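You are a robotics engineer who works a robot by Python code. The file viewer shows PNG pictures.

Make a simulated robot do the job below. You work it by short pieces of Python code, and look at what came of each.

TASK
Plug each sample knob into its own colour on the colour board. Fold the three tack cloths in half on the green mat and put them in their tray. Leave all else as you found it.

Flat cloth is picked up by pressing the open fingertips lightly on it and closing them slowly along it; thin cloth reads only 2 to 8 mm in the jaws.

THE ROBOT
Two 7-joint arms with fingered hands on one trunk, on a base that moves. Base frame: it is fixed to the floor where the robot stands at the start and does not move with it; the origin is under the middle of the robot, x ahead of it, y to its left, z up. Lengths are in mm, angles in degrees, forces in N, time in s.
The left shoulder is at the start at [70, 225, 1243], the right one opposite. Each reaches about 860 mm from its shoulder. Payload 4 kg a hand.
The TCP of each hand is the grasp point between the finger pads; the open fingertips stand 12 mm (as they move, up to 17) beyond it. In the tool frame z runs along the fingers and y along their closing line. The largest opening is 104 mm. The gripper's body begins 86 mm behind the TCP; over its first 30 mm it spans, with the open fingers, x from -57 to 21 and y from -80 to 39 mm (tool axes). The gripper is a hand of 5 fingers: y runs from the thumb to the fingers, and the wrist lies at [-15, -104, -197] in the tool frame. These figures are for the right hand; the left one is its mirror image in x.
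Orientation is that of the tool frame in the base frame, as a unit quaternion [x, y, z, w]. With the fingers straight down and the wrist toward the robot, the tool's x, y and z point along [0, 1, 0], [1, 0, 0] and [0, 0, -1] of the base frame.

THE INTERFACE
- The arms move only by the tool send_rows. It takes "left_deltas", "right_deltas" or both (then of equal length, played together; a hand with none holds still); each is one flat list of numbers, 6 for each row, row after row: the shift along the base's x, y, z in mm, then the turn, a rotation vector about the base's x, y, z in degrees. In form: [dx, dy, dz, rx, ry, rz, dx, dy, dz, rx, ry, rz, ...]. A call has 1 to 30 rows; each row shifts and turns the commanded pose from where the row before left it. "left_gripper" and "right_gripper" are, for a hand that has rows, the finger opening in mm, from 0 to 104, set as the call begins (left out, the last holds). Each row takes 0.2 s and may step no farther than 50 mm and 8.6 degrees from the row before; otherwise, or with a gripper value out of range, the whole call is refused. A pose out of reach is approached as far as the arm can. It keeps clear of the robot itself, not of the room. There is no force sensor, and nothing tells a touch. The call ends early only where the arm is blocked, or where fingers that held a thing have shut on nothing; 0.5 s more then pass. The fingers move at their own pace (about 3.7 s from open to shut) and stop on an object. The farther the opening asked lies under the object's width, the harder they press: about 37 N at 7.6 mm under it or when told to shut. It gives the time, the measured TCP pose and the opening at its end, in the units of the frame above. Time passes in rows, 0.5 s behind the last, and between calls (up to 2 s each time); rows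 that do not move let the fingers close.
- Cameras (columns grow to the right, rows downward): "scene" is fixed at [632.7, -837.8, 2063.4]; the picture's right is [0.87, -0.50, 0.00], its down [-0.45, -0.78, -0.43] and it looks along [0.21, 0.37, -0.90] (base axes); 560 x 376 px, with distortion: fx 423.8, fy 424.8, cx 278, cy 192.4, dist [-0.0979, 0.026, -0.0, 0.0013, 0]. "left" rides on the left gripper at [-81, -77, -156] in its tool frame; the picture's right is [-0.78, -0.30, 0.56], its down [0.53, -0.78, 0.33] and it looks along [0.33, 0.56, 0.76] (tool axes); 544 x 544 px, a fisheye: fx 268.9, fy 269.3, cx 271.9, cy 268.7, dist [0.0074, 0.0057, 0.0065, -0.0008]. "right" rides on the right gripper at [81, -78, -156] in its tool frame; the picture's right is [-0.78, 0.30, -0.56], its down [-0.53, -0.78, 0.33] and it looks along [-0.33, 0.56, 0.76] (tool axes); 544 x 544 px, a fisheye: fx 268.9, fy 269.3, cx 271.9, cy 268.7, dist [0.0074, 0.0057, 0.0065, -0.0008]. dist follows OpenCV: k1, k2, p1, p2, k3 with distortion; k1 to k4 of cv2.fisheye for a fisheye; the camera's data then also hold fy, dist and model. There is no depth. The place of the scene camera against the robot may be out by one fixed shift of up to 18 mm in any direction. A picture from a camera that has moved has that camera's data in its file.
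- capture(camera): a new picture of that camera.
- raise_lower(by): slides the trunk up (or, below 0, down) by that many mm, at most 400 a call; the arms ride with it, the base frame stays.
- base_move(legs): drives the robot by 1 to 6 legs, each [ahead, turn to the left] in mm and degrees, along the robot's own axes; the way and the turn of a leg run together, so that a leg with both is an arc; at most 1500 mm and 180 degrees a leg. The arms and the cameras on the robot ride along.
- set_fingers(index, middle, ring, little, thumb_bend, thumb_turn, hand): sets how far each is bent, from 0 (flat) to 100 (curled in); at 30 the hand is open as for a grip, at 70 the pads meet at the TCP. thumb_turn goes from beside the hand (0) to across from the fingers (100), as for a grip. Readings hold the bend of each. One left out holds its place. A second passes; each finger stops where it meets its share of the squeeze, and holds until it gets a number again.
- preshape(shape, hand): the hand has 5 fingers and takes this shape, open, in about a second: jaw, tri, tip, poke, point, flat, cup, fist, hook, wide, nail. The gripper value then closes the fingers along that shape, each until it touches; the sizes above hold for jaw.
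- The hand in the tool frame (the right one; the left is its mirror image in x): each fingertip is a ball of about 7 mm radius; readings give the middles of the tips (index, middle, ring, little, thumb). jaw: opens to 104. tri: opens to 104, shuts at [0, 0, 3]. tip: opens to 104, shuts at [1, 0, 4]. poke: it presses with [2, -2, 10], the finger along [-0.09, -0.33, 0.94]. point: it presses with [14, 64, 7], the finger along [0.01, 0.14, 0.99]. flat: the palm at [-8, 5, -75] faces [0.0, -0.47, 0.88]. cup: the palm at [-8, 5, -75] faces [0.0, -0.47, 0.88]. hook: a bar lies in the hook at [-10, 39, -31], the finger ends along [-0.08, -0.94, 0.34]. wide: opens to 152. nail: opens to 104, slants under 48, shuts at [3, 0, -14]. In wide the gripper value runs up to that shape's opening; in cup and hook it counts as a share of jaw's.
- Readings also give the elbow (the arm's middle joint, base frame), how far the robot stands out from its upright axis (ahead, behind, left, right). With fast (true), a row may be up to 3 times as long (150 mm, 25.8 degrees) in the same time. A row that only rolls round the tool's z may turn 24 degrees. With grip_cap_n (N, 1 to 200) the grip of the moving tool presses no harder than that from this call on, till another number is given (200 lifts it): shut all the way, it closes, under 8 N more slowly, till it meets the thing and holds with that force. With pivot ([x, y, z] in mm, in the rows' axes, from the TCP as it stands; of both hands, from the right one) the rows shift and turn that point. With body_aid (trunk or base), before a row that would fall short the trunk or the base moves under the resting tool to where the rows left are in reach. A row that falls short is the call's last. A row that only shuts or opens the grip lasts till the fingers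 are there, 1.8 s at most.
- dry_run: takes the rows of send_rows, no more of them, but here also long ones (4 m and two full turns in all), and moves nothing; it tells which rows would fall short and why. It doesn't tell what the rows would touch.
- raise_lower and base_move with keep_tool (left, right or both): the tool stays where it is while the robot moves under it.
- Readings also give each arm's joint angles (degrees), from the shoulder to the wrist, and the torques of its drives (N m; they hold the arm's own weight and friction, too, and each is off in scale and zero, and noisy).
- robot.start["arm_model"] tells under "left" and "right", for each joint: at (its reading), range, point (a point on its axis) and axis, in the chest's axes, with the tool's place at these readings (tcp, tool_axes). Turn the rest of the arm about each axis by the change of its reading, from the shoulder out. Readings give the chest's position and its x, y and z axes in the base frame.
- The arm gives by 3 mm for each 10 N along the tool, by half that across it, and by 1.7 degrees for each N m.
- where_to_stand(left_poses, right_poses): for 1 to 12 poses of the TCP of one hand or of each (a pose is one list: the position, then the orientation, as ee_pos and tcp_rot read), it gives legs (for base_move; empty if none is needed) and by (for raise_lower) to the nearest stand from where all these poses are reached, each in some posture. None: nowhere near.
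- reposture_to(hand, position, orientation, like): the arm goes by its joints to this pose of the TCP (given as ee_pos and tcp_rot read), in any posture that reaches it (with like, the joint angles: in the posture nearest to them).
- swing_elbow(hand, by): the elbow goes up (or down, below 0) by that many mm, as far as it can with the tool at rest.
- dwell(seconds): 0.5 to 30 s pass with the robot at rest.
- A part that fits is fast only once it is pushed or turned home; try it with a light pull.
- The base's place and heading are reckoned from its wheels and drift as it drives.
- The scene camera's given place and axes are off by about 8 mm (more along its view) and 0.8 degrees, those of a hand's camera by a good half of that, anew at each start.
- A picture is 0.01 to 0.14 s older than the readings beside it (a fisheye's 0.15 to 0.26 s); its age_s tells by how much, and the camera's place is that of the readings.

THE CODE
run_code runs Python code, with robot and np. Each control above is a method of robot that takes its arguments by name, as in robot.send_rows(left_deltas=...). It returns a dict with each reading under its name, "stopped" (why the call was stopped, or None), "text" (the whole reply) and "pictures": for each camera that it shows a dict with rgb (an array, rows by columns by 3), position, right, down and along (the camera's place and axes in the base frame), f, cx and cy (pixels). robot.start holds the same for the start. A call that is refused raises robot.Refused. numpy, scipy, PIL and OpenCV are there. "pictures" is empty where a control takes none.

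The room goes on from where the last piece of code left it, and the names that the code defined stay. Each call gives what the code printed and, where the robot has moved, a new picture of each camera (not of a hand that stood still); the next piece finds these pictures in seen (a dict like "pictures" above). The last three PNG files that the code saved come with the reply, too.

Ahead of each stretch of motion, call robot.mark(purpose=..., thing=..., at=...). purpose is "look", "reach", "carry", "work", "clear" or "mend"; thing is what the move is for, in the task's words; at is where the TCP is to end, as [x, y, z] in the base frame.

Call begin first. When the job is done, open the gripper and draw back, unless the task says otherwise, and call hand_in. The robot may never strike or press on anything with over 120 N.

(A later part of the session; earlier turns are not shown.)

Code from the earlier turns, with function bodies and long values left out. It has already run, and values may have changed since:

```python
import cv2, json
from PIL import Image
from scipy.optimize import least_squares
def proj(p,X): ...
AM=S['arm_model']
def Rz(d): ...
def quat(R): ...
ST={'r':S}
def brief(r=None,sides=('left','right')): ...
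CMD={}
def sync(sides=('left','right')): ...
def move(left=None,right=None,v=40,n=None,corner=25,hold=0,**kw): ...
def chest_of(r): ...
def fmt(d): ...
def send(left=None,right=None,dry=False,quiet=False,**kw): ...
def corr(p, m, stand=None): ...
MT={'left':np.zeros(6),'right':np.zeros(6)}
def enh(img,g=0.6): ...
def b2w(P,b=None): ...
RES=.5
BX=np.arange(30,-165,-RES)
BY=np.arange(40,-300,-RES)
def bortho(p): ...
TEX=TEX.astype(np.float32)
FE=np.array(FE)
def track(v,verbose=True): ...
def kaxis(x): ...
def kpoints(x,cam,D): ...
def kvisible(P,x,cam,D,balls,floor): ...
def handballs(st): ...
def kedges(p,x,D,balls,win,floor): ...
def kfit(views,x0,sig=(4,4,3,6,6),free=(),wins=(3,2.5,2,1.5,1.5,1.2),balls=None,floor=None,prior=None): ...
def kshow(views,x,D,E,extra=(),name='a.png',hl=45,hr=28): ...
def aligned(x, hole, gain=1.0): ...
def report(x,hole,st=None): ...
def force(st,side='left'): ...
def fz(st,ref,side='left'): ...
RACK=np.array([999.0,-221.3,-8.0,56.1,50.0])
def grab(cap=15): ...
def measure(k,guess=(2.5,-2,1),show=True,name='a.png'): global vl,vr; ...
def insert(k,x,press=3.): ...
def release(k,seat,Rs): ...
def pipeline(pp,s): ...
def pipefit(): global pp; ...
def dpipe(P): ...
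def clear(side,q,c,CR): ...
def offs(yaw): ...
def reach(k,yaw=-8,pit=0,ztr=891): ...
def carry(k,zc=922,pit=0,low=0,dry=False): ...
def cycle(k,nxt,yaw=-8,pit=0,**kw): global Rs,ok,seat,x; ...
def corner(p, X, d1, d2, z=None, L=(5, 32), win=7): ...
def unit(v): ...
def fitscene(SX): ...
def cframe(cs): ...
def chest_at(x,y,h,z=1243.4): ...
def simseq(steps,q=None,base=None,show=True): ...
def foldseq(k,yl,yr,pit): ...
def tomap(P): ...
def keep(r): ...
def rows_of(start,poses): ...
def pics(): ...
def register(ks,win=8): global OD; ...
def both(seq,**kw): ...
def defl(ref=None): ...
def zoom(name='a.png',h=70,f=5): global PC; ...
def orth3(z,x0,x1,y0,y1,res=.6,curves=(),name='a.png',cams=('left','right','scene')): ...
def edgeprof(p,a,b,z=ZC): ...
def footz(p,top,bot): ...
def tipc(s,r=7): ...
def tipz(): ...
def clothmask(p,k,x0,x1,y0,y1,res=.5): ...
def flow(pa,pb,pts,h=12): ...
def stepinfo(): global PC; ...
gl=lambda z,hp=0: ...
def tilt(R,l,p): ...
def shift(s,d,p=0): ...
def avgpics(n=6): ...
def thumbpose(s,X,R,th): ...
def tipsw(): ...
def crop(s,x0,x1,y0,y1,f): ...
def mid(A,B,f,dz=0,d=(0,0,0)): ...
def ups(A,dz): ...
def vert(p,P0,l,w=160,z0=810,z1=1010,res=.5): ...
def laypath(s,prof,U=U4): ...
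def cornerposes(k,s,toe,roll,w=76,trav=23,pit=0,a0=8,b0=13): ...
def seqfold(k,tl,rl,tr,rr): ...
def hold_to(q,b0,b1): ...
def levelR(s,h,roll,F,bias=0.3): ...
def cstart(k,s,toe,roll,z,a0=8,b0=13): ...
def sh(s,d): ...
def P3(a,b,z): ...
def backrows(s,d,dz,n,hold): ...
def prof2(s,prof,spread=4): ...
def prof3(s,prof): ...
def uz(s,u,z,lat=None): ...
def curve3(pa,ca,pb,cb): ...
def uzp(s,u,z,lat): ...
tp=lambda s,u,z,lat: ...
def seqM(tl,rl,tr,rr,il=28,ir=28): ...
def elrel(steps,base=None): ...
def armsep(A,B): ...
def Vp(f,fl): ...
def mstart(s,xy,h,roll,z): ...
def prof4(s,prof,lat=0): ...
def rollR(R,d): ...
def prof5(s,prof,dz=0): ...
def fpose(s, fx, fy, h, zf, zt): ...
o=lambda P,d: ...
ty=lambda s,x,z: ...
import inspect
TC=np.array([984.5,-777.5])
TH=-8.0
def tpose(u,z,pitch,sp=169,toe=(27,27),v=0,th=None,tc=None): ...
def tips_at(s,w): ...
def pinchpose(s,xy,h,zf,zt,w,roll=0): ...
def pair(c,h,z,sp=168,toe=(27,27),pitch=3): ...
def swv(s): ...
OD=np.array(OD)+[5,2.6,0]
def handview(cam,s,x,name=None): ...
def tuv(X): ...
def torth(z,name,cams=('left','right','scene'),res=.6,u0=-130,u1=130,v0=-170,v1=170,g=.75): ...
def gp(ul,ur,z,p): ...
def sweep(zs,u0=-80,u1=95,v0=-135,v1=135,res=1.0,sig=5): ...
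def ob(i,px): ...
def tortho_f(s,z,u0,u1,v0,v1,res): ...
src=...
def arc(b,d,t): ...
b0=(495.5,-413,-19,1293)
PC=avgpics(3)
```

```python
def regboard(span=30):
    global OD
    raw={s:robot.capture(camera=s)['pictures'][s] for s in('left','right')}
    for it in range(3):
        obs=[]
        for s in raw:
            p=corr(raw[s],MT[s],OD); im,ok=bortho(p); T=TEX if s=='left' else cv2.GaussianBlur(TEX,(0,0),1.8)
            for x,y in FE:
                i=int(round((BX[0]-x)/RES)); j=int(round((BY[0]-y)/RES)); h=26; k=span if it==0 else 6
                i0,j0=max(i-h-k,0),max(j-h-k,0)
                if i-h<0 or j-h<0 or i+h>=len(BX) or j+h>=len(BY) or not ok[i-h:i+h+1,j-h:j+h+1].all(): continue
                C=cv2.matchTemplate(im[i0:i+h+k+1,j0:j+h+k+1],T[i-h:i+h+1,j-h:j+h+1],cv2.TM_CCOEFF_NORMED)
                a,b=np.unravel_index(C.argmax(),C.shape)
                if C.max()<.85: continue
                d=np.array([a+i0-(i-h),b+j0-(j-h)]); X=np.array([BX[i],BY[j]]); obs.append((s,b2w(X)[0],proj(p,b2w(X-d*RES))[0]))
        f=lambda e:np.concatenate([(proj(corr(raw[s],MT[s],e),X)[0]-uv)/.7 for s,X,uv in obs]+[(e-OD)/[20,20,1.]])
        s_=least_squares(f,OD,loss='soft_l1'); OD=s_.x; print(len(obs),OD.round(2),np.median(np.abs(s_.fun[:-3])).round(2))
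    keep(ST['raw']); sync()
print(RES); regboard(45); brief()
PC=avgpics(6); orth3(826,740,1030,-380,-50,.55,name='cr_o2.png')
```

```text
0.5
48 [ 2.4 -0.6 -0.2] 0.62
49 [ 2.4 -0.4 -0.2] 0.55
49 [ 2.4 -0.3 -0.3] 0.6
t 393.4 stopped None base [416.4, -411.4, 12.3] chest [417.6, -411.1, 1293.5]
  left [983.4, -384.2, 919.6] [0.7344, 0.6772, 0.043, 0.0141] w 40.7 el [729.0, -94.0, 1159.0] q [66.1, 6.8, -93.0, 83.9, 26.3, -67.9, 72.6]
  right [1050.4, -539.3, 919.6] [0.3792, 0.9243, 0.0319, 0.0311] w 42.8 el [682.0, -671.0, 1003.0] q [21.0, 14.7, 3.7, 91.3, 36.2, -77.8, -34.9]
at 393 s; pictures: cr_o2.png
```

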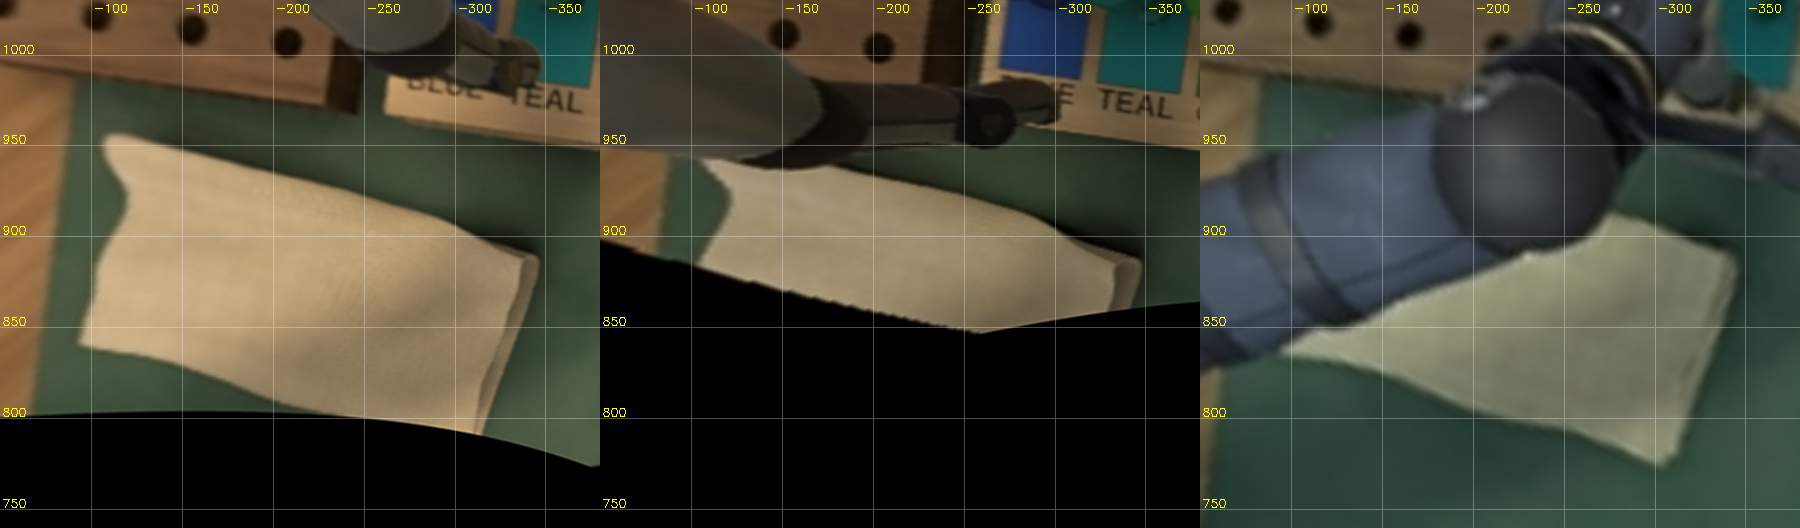

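```python
print(RACK if np.size(RACK)<40 else np.array(RACK)[:2])
CC=np.array([908.,-228.]); CH=-16
A=pair(CC,CH,884,166,(25,25),0)
robot.mark(purpose='reach',thing='cream tack cloth (at its crease)',at=[885,-308,835])
move([mid(CMD['left'],A[0],.7,24),A[0]],[mid(CMD['right'],A[1],.7,24),A[1]],v=32,hold=1,lg=32,rg=32); brief(); print(swv('right'))
PC=avgpics(5)
def corth(z,**k):
    global TC,TH
    a,b=TC,TH; TC,TH=CC,CH
    try: return torth(z,None,**k)
    finally: TC,TH=a,b
Image.fromarray(np.vstack([corth(z,cams=('left','right'),res=.36,u0=-40,u1=90,v0=-150,v1=150) for z in(822,832,842)])).save('cr_o3.png')
for s in('left','right'): print(s,(PC[s]['position'][:2]-CC)@Rz(CH)[:2,:2],PC[s]['position'][2])
```

```text
[ 999.  -221.3   -8.    56.1   50. ]
left tre 136 pipe 89 cab 530 wall 229 table 94 lim 32 | el [ 630.9   82.9 1223.8] sw 103
right tre 251 pipe 235 cab 180 wall 303 table 94 lim 4 | el [ 533.9 -495.8  985.7] sw -20
arms 22
t 396.3 stopped None base [416.4, -411.4, 12.3] chest [418.7, -411.9, 1294.0]
  left [932.0, -148.7, 883.8] [0.9099, 0.4149, 0.0, -0.001] w 32.0 el [632.0, 82.0, 1223.0] q [75.0, 43.3, -106.2, 88.6, 83.0, -26.8, -7.0]
  right [885.9, -308.4, 883.0] [0.649, 0.7608, 0.002, 0.0] w 29.5 el [657.0, -608.0, 988.0] q [19.5, 5.8, -49.1, 103.1, -10.8, -88.6, 51.8]
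21.3
left [-101.6   42.9] 1037.7014401253107
right [-107.9  -46.6] 1037.84600264247
at 396 s; pictures: scene, right, left, cr_o3.png
```

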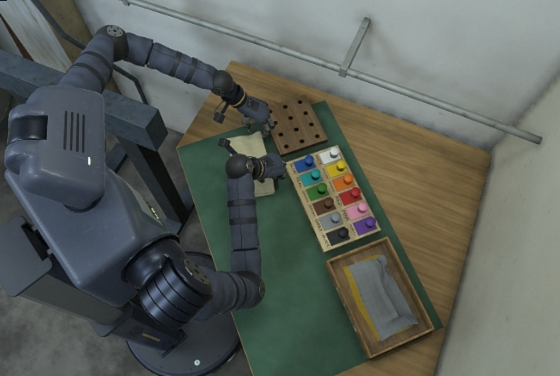

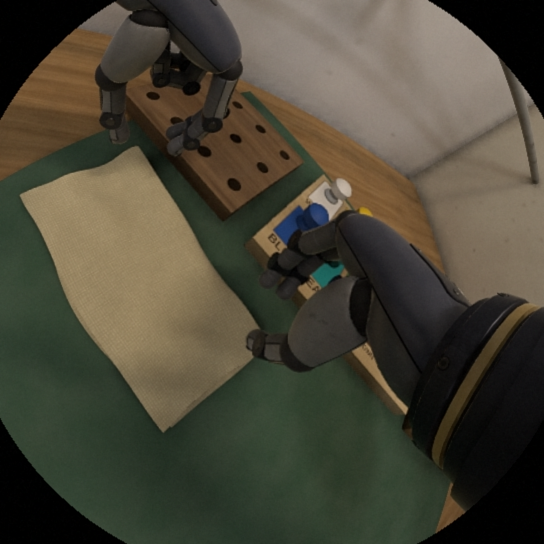

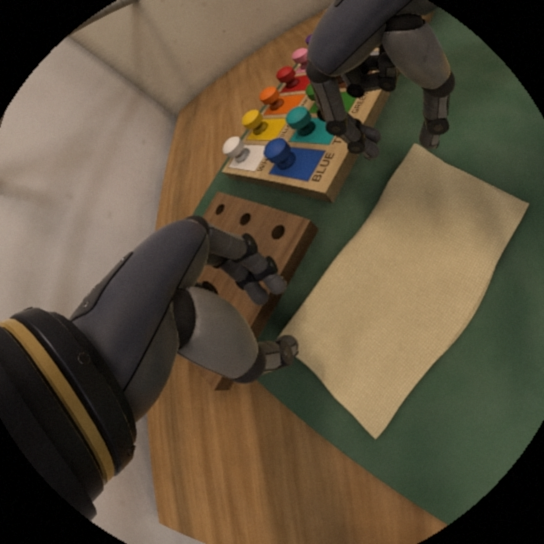

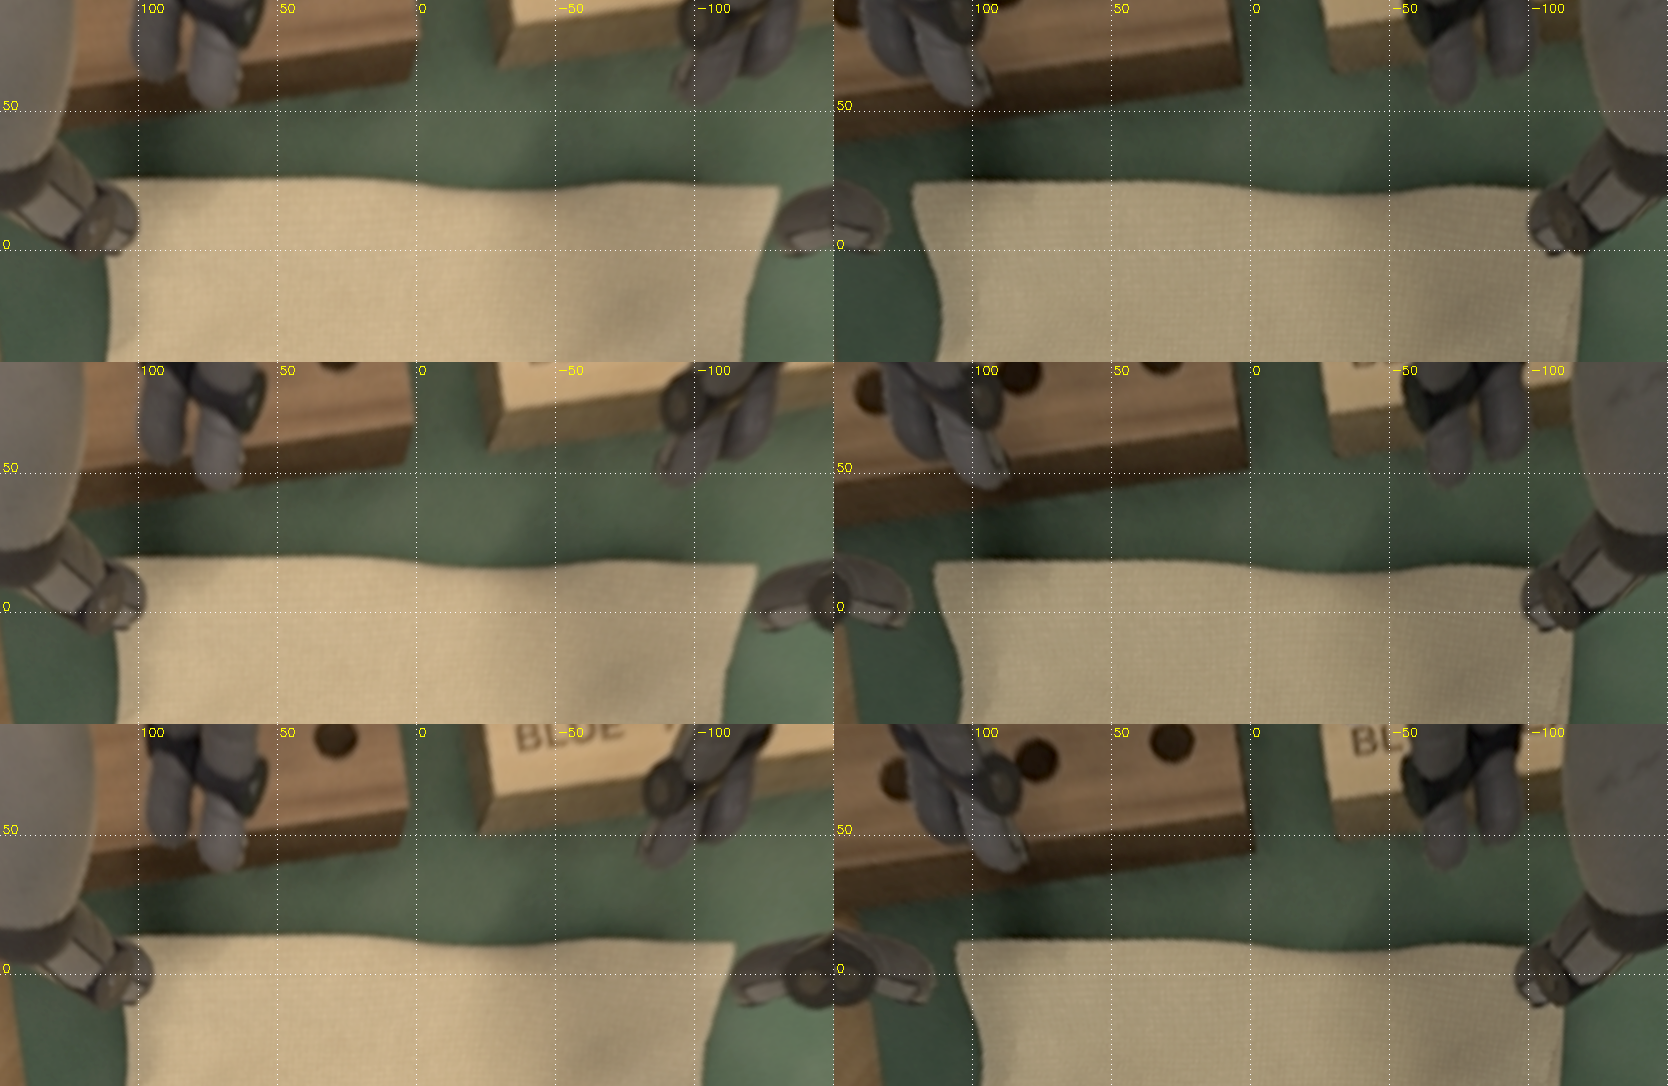

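```python
def cp(ul,ur,z,p,toe=(25,25),sp=166,v=-2): return (tpose(ul,z,p,sp,toe,v,CH,CC)[0],tpose(ur,z,p,sp,toe,v,CH,CC)[1])
W=[cp(7,8,856,-1),cp(5,6,845,-2),cp(1,2,834.3,-2.5)]
robot.mark(purpose='reach',thing='cream tack cloth (at its crease)',at=W[-1][1][0].tolist())
move([w[0] for w in W],[w[1] for w in W],n=6,corner=4,hold=1); brief(); tipsw(); zoom('z7.png',h=80,f=4)
```

```text
left tre 110 pipe 91 cab 622 wall 226 table 44 lim 40 | el [ 643.4   64.  1197. ] sw 103
right tre 252 pipe 263 cab 184 wall 354 table 44 lim 27 | el [ 649.6 -614.   984. ] sw 21
arms 29
t 398.0 stopped None base [416.4, -411.4, 12.3] chest [418.4, -411.5, 1293.2]
  left [932.2, -150.6, 834.1] [0.91, 0.414, -0.016, -0.015] w 32.0 el [646.0, 64.0, 1198.0] q [70.7, 38.6, -107.4, 80.6, 87.7, -24.8, -12.8]
  right [887.1, -310.6, 833.6] [0.6488, 0.7606, -0.007, -0.019] w 29.5 el [647.0, -614.0, 983.0] q [17.3, 6.4, -48.3, 96.6, -9.7, -80.7, 53.0]
left [[943.5, -172.8, 829.4], [955.6, -159.1, 829.6], [945.8, -127.8, 889.8], [952.9, -117.4, 895.0], [913.8, -134.5, 831.9]]
right [[908.4, -297.9, 829.3], [911.0, -315.6, 828.6], [886.3, -337.3, 889.0], [886.9, -349.3, 893.4], [862.6, -314.6, 831.7]]
at 398 s; pictures: scene, right, left, z7.png
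```

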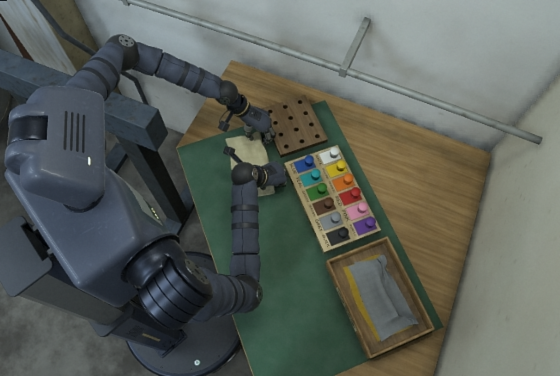

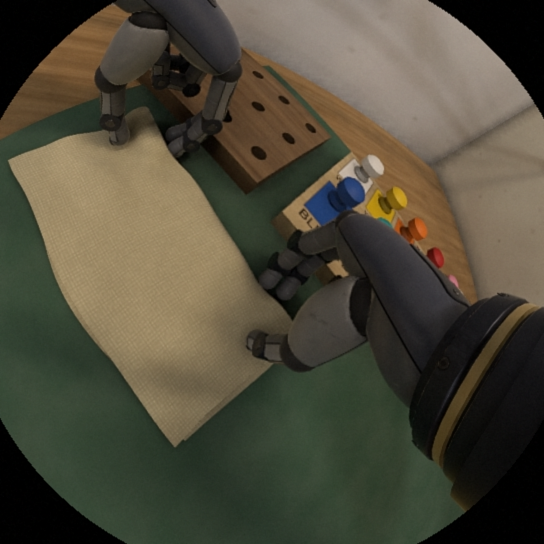

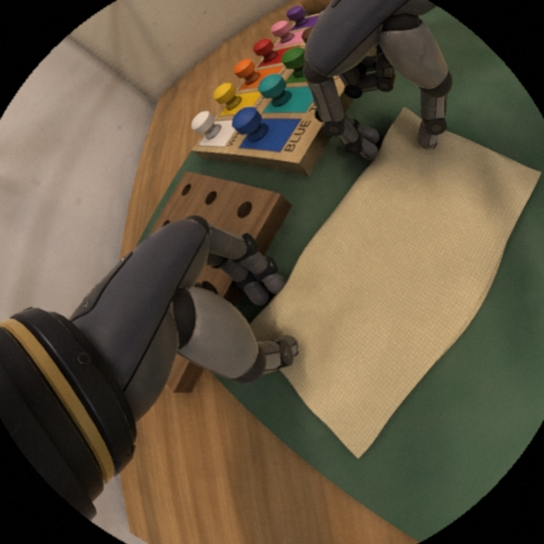

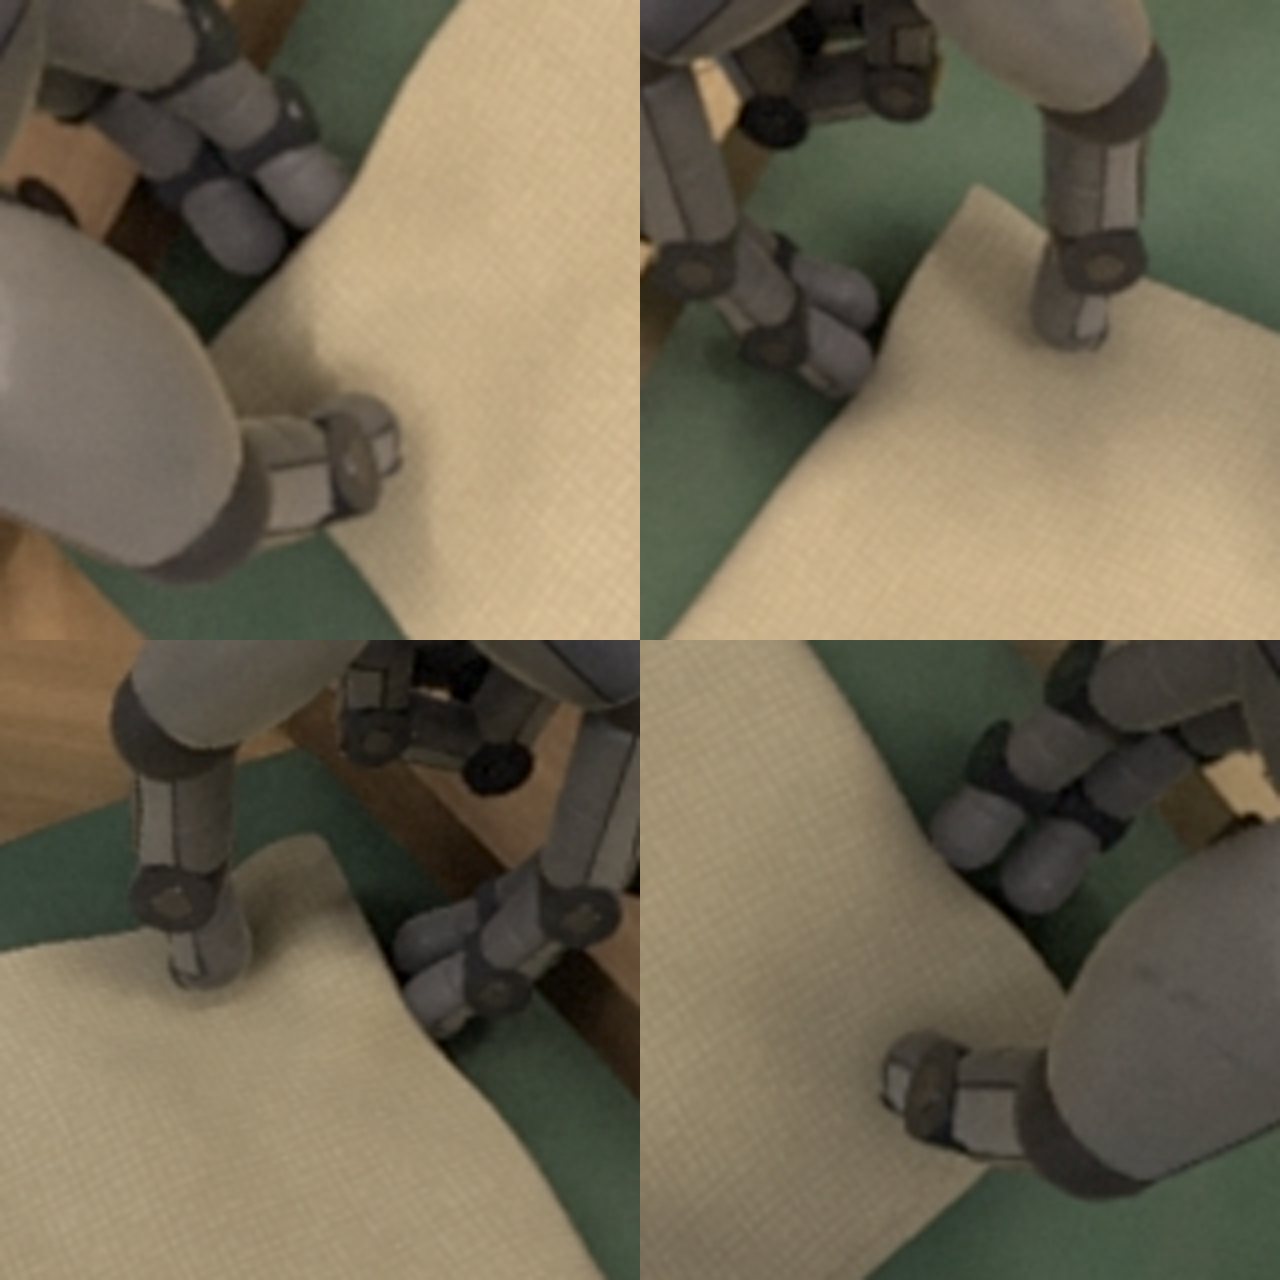

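```python
A=(CMD['left'],CMD['right']); B=cp(4,5,835.8,-2.5)
robot.mark(purpose='work',thing='cream tack cloth (pinch at its crease)',at=B[1][0].tolist())
fs=[0.3,.4,.5,.65,.8,.9,1,1,1]
send([mid(A[0],B[0],f) for f in fs],[mid(A[1],B[1],f) for f in fs],lg=0,rg=0,grip_cap_n=10,quiet=True); brief(); tipsw(); zoom('z8.png',h=80,f=4)
```

```text
t 400.3 stopped None base [416.4, -411.4, 12.3] chest [417.7, -411.4, 1293.2]
  left [934.6, -152.1, 836.5] [0.9096, 0.4148, -0.017, -0.015] w 0.0 el [648.0, 62.0, 1199.0] q [70.9, 38.2, -107.2, 80.2, 87.9, -25.3, -12.7]
  right [889.5, -311.1, 835.6] [0.6489, 0.7607, -0.006, -0.019] w 0.0 el [649.0, -614.0, 983.0] q [17.7, 6.4, -48.1, 96.5, -9.3, -80.8, 52.7]
left [[931.4, -163.1, 831.8], [940.6, -147.9, 831.3], [948.2, -129.2, 896.6], [955.2, -120.7, 902.3], [925.4, -145.8, 832.1]]
right [[890.1, -301.9, 832.0], [896.5, -319.3, 831.7], [888.2, -337.6, 896.2], [890.0, -349.5, 900.7], [880.7, -312.3, 831.6]]
at 400 s; pictures: scene, right, left, z8.png
```

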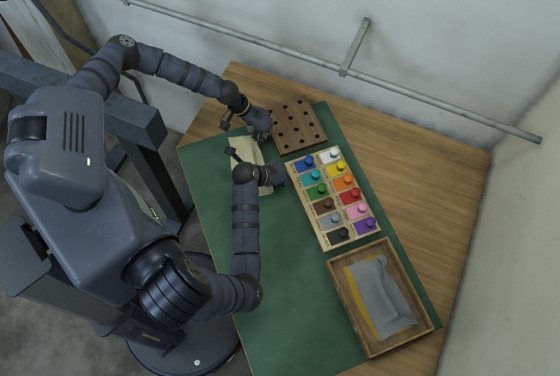

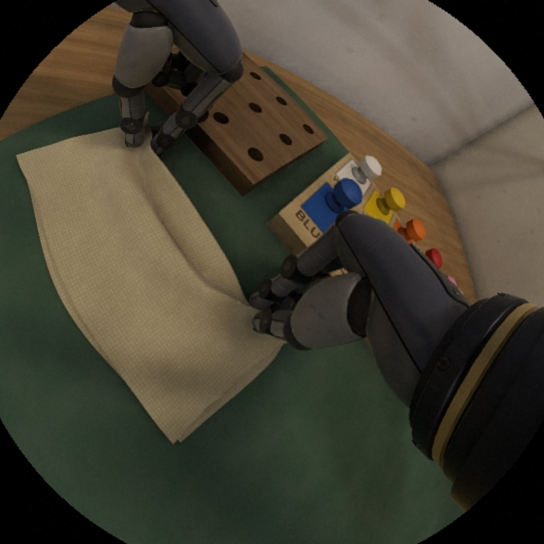

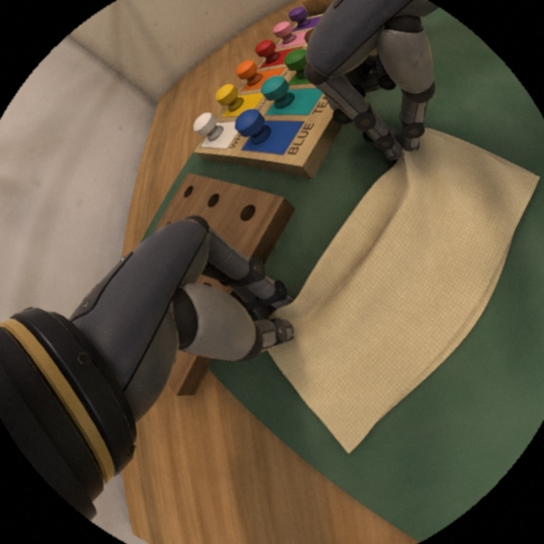

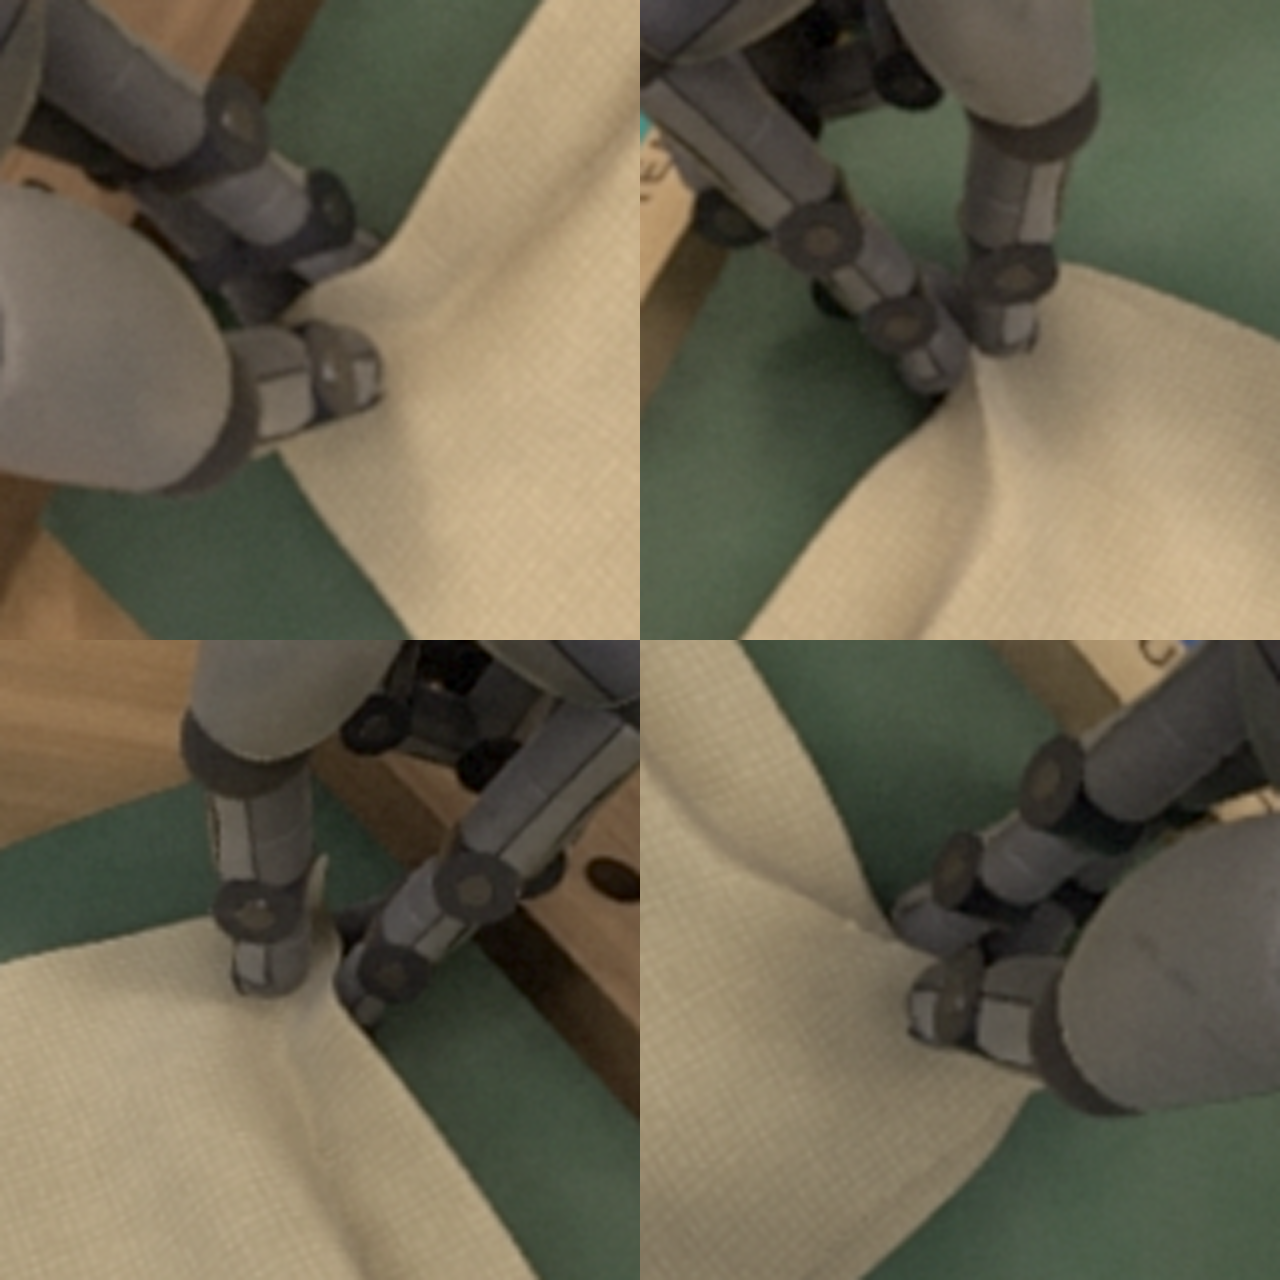

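```python
robot.mark(purpose='carry',thing='cream tack cloth (to the tray)',at=[995,-865,858])
B=cp(-6,-5,872,-1)
move([B[0]],[B[1]],n=4,hold=1,quiet=True); brief(); zoom('z9.png',h=110,f=3)
```

```text
t 401.6 stopped None base [416.4, -411.4, 12.3] chest [418.4, -411.5, 1293.2]
  left [925.2, -149.1, 871.9] [0.9098, 0.4149, -0.007, -0.009] w 0.0 el [633.0, 81.0, 1219.0] q [74.4, 42.8, -107.1, 88.3, 82.4, -26.8, -6.2]
  right [880.3, -308.7, 871.4] [0.6485, 0.7612, -0.003, -0.01] w 0.0 el [650.0, -609.0, 984.0] q [18.1, 5.6, -48.4, 102.4, -10.6, -87.4, 51.5]
at 402 s; pictures: scene, right, left, z9.png
```

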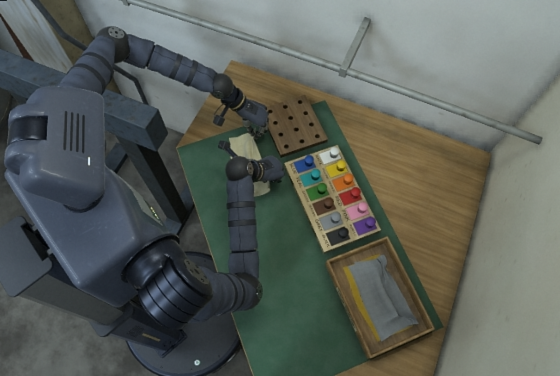

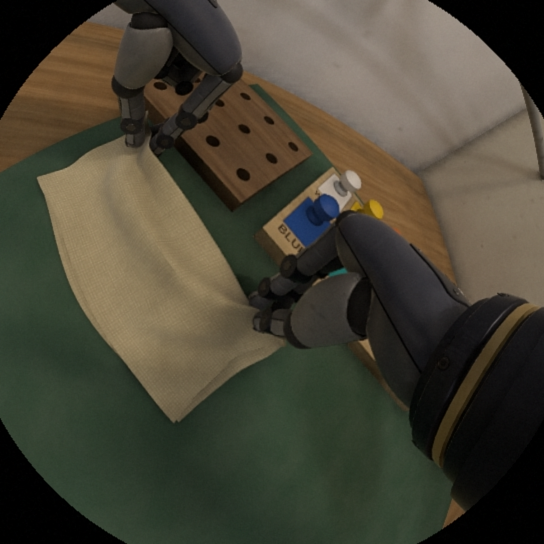

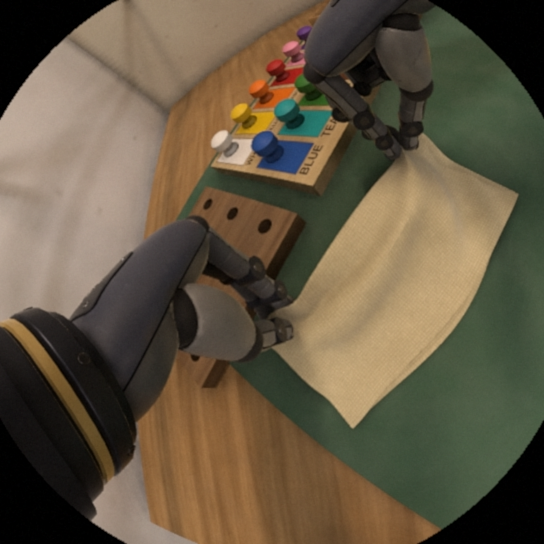

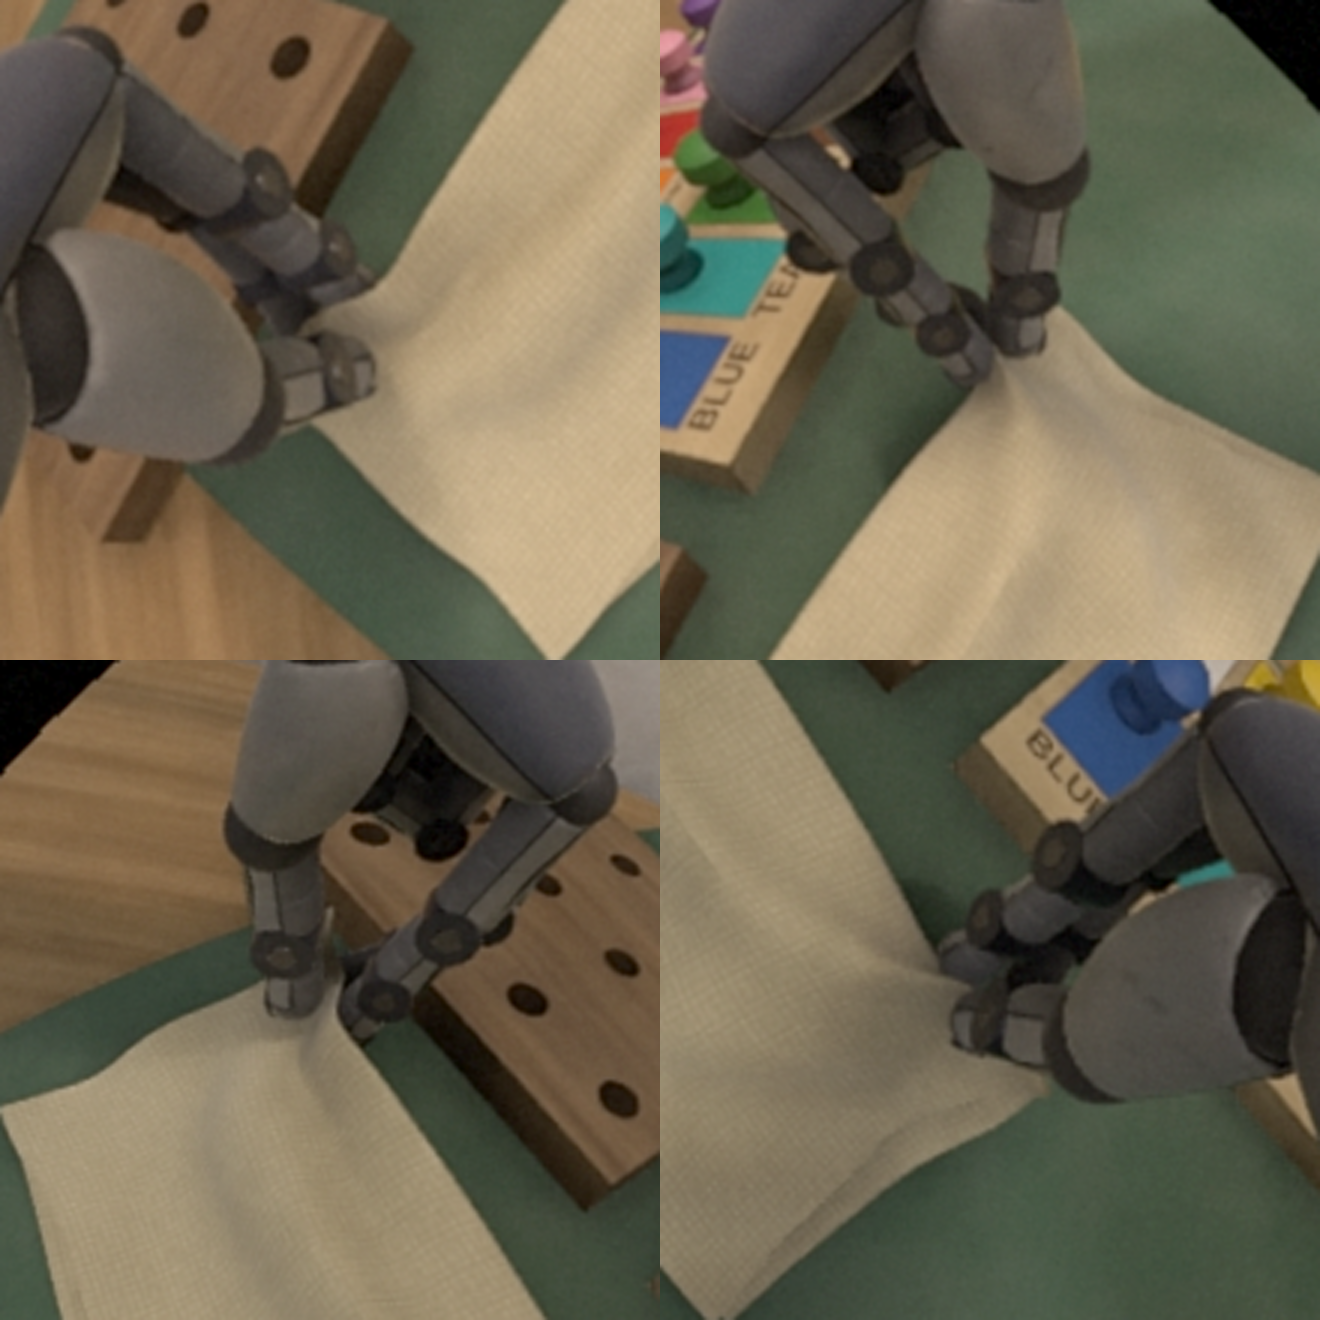

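```python
cpos,CR=chest_of(ST['r']); ctr=cpos[:2]+CR[:2,:2]@[432,-85]
W=[pair((878,-228),-15,950,165,(25,25),1),pair((865,-290),-4,992,165,(26,24),3),pair(ctr,15,995,165,(28,22),4)]
move([w[0] for w in W],[w[1] for w in W],v=26,hold=1); brief(); print(swv('right'))
for sw in(None,9):
    simseq(([('swing','right',sw)] if sw else [])+[('base',b0),('pre',*tpose(-125,975,8,165,(33,17)))])
```

```text
left tre 133 pipe 92 cab 496 wall 236 table 92 lim 18 | el [ 688.8   19.5 1202.3] sw 83
right tre 248 pipe 241 cab 99 wall 336 table 91 lim 9 | el [ 647.6 -791.9 1037. ] sw 43
arms 23
t 405.2 stopped None base [416.4, -411.4, 12.3] chest [418.4, -411.3, 1293.1]
  left [837.9, -324.2, 994.8] [0.7814, 0.6232, 0.03, 0.0131] w 0.0 el [690.0, 19.0, 1204.0] q [73.0, 28.0, -95.5, 125.9, 30.2, -79.3, 77.7]
  right [881.1, -482.2, 994.0] [0.447, 0.8939, 0.0239, 0.0241] w 0.0 el [650.0, -795.0, 1040.0] q [12.4, 38.4, -23.1, 134.2, 31.3, -82.9, 20.5]
44.0
base (495.5, -413, -19, 1293) l: tre 160 cab 382 pipe 59 r: tre 459 cab -64 pipe 287 foot 84
pre        l: tre 296 pipe 67 lim j4 20 j4 105 j6 -86 sw 79 wr [325, -80, -134] | r: cab -74 pipe 469 lim j4 11 j4 121 j6 -59 sw 61 wr [363, -358, -136] | arms 28
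swing right [ 649. -795. 1040.] -> [ 589. -651.  969.]
base (495.5, -413, -19, 1293) l: tre 160 cab 382 pipe 59 r: tre 459 cab 91 pipe 287 foot 84
pre        l: tre 296 pipe 67 lim j4 20 j4 105 j6 -86 sw 79 wr [325, -80, -134] | r: cab 31 pipe 469 lim j4 11 j4 121 j6 -87 sw 18 wr [363, -358, -136] | arms 28
at 405 s; pictures: scene, right, left
```

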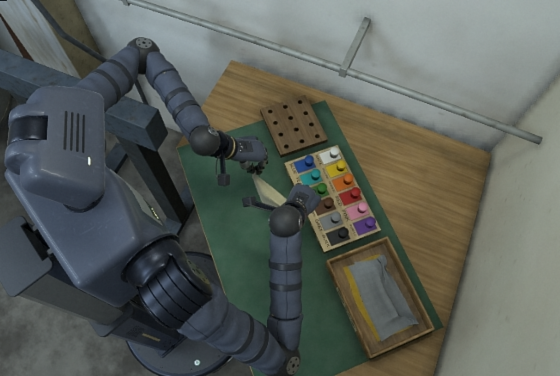

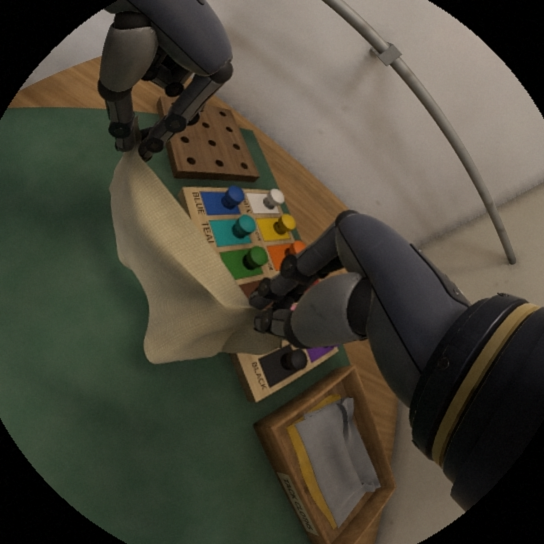

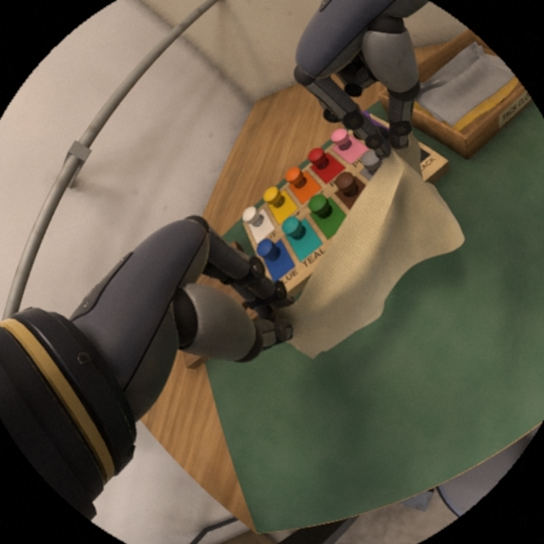

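```python
r=keep(robot.swing_elbow(hand='right',by=-85)); print(r['stopped'],swv('right'),r['right_elbow']); brief()
for b in(b0,(500,-412,-17,1293)):
    simseq([('base',b),('half',*tpose(-115,990,8,165,(35,16),v=60)),('pre',*tpose(-125,975,8,165,(35,16)))])
```

```text
None 9.3 [588.0, -652.0, 969.0]
t 407.3 stopped None base [416.4, -411.4, 12.3] chest [418.5, -411.8, 1293.6]
  left [838.1, -324.4, 994.9] [0.7823, 0.6221, 0.03, 0.0131] w 0.0 el [690.0, 19.0, 1204.0] q [73.0, 28.0, -95.6, 125.8, 30.2, -79.3, 77.6]
  right [880.9, -482.7, 994.1] [0.447, 0.8939, 0.0239, 0.0251] w 0.0 el [588.0, -652.0, 969.0] q [4.5, 8.3, -4.0, 134.2, 19.4, -97.1, -9.0]
base (495.5, -413, -19, 1293) l: tre 160 cab 382 pipe 59 r: tre 460 cab 90 pipe 287 foot 84
half       l: tre 295 pipe 63 lim j4 19 j4 117 j6 -85 sw 82 wr [325, -16, -118] | r: cab 56 pipe 463 lim j4 10 j4 127 j6 -90 sw 14 wr [360, -295, -121] | arms 28
pre        l: tre 301 pipe 108 lim j2 27 j4 106 j6 -84 sw 80 wr [327, -77, -133] | r: cab 32 pipe 498 lim j4 18 j4 122 j6 -87 sw 18 wr [362, -356, -136] | arms 32
base (500, -412, -17, 1293) l: tre 160 cab 397 pipe 52 r: tre 460 cab 94 pipe 287 foot 84
half       l: tre 290 pipe 57 lim j4 19 j4 115 j6 -84 sw 81 wr [321, -30, -118] | r: cab 56 pipe 445 lim j4 10 j4 129 j6 -90 sw 15 wr [346, -310, -121] | arms 28
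pre        l: tre 297 pipe 109 lim j2 24 j4 104 j6 -84 sw 79 wr [320, -91, -133] | r: cab 33 pipe 498 lim j4 16 j4 123 j6 -87 sw 19 wr [345, -371, -136] | arms 32
at 407 s; pictures: scene
```

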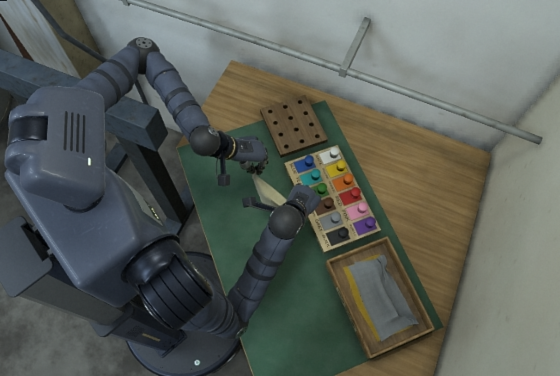

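```python
b=arc((418.5,-411.5,12,1293),90,-35); print(np.round(b))
simseq([('base',b),('pre',*tpose(-125,975,8,165,(35,16)))])
r=keep(robot.base_move(legs=[[90,-35]])); sync(); regboard(45); brief(); print(swv('right'))
PC=avgpics(3); torth(865,'to8.png',u0=-180)
simseq([('pre',*tpose(-128,972,8,165,(35,16))),('rim',*tpose(-40,925,8,165,(33,17)))]);
```

```text
[ 507. -420.  -23. 1293.]
base (np.float64(506.69924652541476), np.float64(-419.9926214996723), -23, 1293) l: tre 160 cab 364 pipe 61 r: tre 460 cab 81 pipe 287 foot 94
pre        l: tre 313 pipe 69 lim j4 20 j4 111 j6 -88 sw 80 wr [318, -52, -133] | r: cab 31 pipe 496 lim j4 11 j4 122 j6 -87 sw 17 wr [373, -328, -136] | arms 28
39 [ 2.6  1.1 -0. ] 0.35
37 [2.5 0.1 0.1] 0.35
37 [2.5 0.4 0.1] 0.38
t 410.2 stopped None base [502.8, -418.8, -22.7] chest [505.3, -418.4, 1293.5]
  left [900.3, -584.2, 994.4] [0.9318, 0.3615, 0.025, 0.021] w 0.0 el [972.0, -217.0, 1204.0] q [73.0, 28.1, -95.6, 125.8, 30.1, -79.2, 77.6]
  right [845.7, -738.5, 994.3] [0.6927, 0.7204, 0.015, 0.031] w 0.0 el [509.0, -713.0, 969.0] q [4.5, 8.4, -4.1, 134.3, 19.4, -97.1, -8.8]
9.4
pre        l: tre 310 pipe 68 lim j4 20 j4 110 j6 -88 sw 79 wr [317, -58, -137] | r: cab 31 pipe 491 lim j4 11 j4 122 j6 -86 sw 17 wr [368, -334, -139] | arms 28
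rim        l: tre 312 pipe 128 lim j6 29 j4 95 j6 -72 sw 82 wr [401, -39, -184] | r: cab 33 pipe 499 lim j4 24 j4 101 j6 -76 sw 14 wr [454, -314, -186] | arms 30
at 411 s; pictures: scene, right, left, to8.png
```

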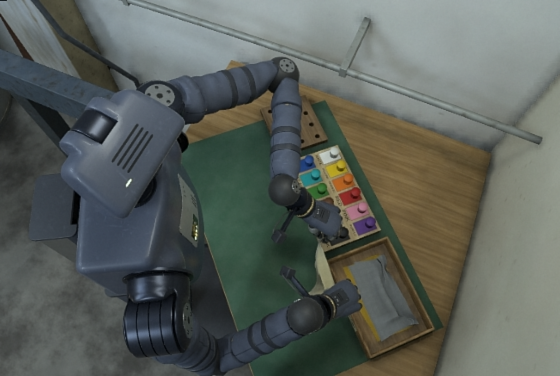

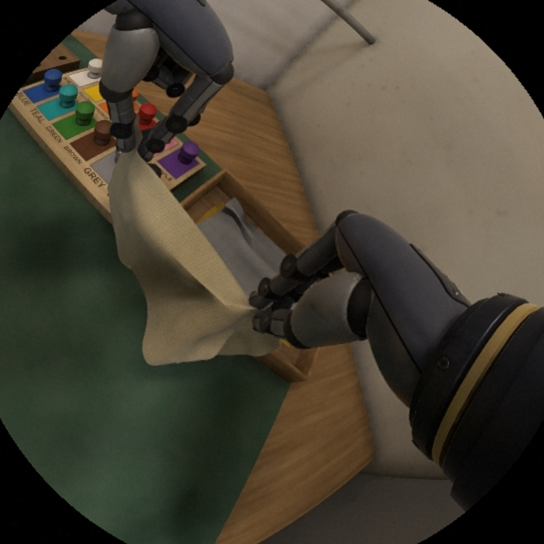

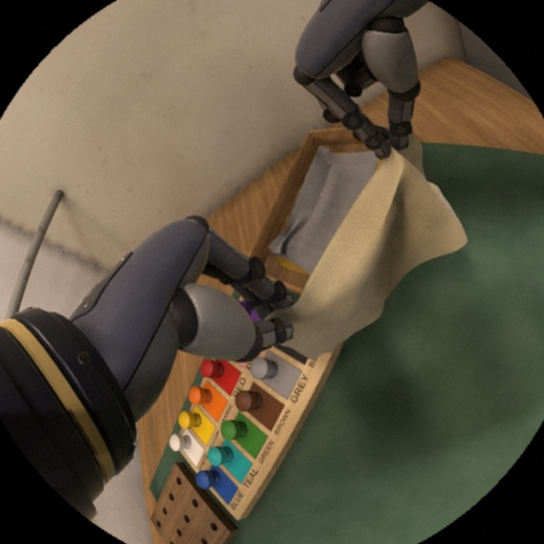

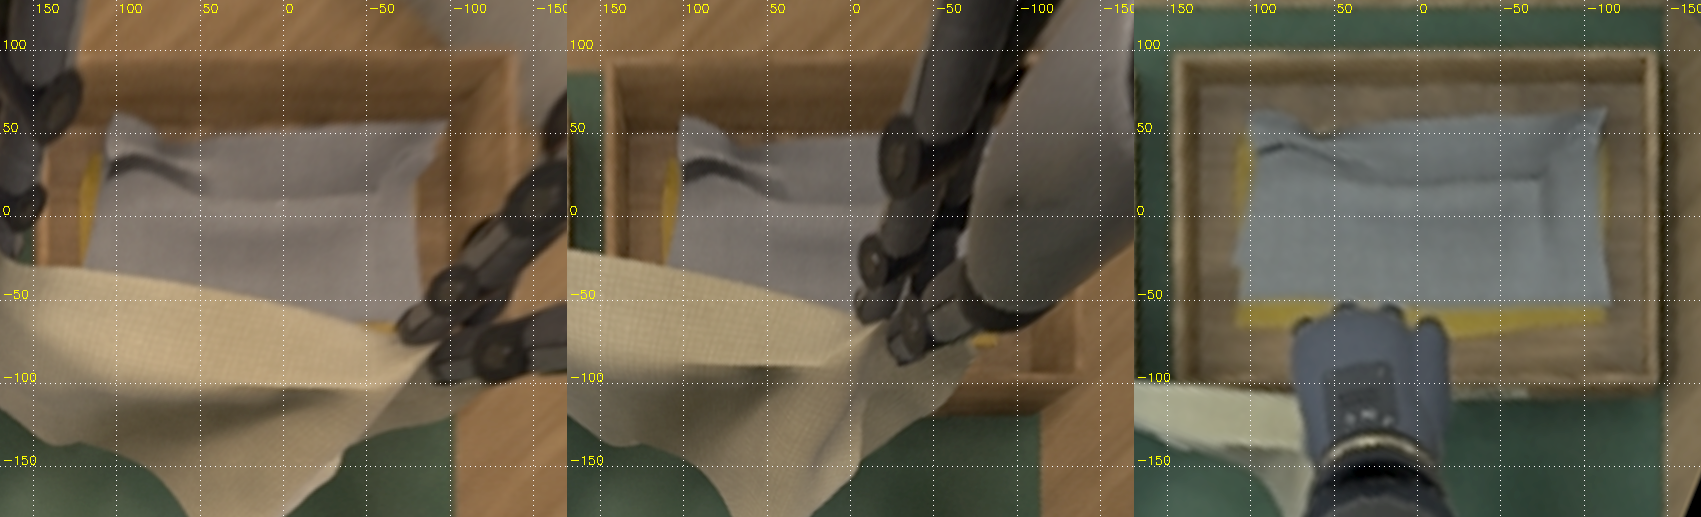

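```python
robot.mark(purpose='carry',thing='cream tack cloth (into the tray)',at=[990,-862,858])
A=tpose(-126,988,7,165,(34,16),v=35)
move([A[0]],[A[1]],v=26); brief(); print(swv('right'))
c,CR=chest_of(ST['r']); print(fmt(clear('right',np.array(ST['r']['right_joint angles']),c,CR)))
simseq([('pre',*tpose(-126,968,8,165,(34,16),v=4)),('rim',*tpose(-40,925,8,165,(33,17)))]);
PC=pics(); l=Rz(TH)[:2,1]; P0=(CMD['left'][0][:2]+CMD['right'][0][:2])/2
Image.fromarray(np.hstack([enh(vert(PC[s],P0,l),.8) for s in('left','right')])).save('cv1.png')
```

```text
left tre 310 pipe 69 cab 295 wall 248 table 200 lim 20 | el [ 960.5 -303.  1185.2] sw 80
right tre 617 pipe 490 cab 43 wall 191 table 91 lim 11 | el [ 499.9 -751.9  978.3] sw 15
arms 27
t 412.2 stopped None base [502.8, -418.8, -22.7] chest [504.6, -419.0, 1293.2]
  left [875.7, -645.1, 988.2] [0.9125, 0.4043, 0.053, 0.032] w 0.0 el [959.0, -302.0, 1183.0] q [70.5, 12.8, -95.8, 117.1, 25.6, -89.8, 84.0]
  right [852.5, -807.2, 987.9] [0.6546, 0.7533, 0.036, 0.053] w 0.0 el [488.0, -769.0, 984.0] q [5.2, 18.5, 4.9, 126.1, 37.0, -88.2, -17.1]
19.3
tre 639 pipe 518 cab 25 wall 192 table 104
pre        l: tre 313 pipe 119 lim j6 25 j4 110 j6 -88 sw 79 wr [317, -54, -141] | r: cab 18 pipe 521 lim j4 18 j4 122 j6 -83 sw 21 wr [369, -329, -143] | arms 30
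rim        l: tre 312 pipe 129 lim j6 29 j4 95 j6 -72 sw 82 wr [401, -39, -184] | r: cab 20 pipe 499 lim j4 25 j4 101 j6 -75 sw 17 wr [455, -313, -186] | arms 30
at 413 s; pictures: scene, right, left, cv1.png
```

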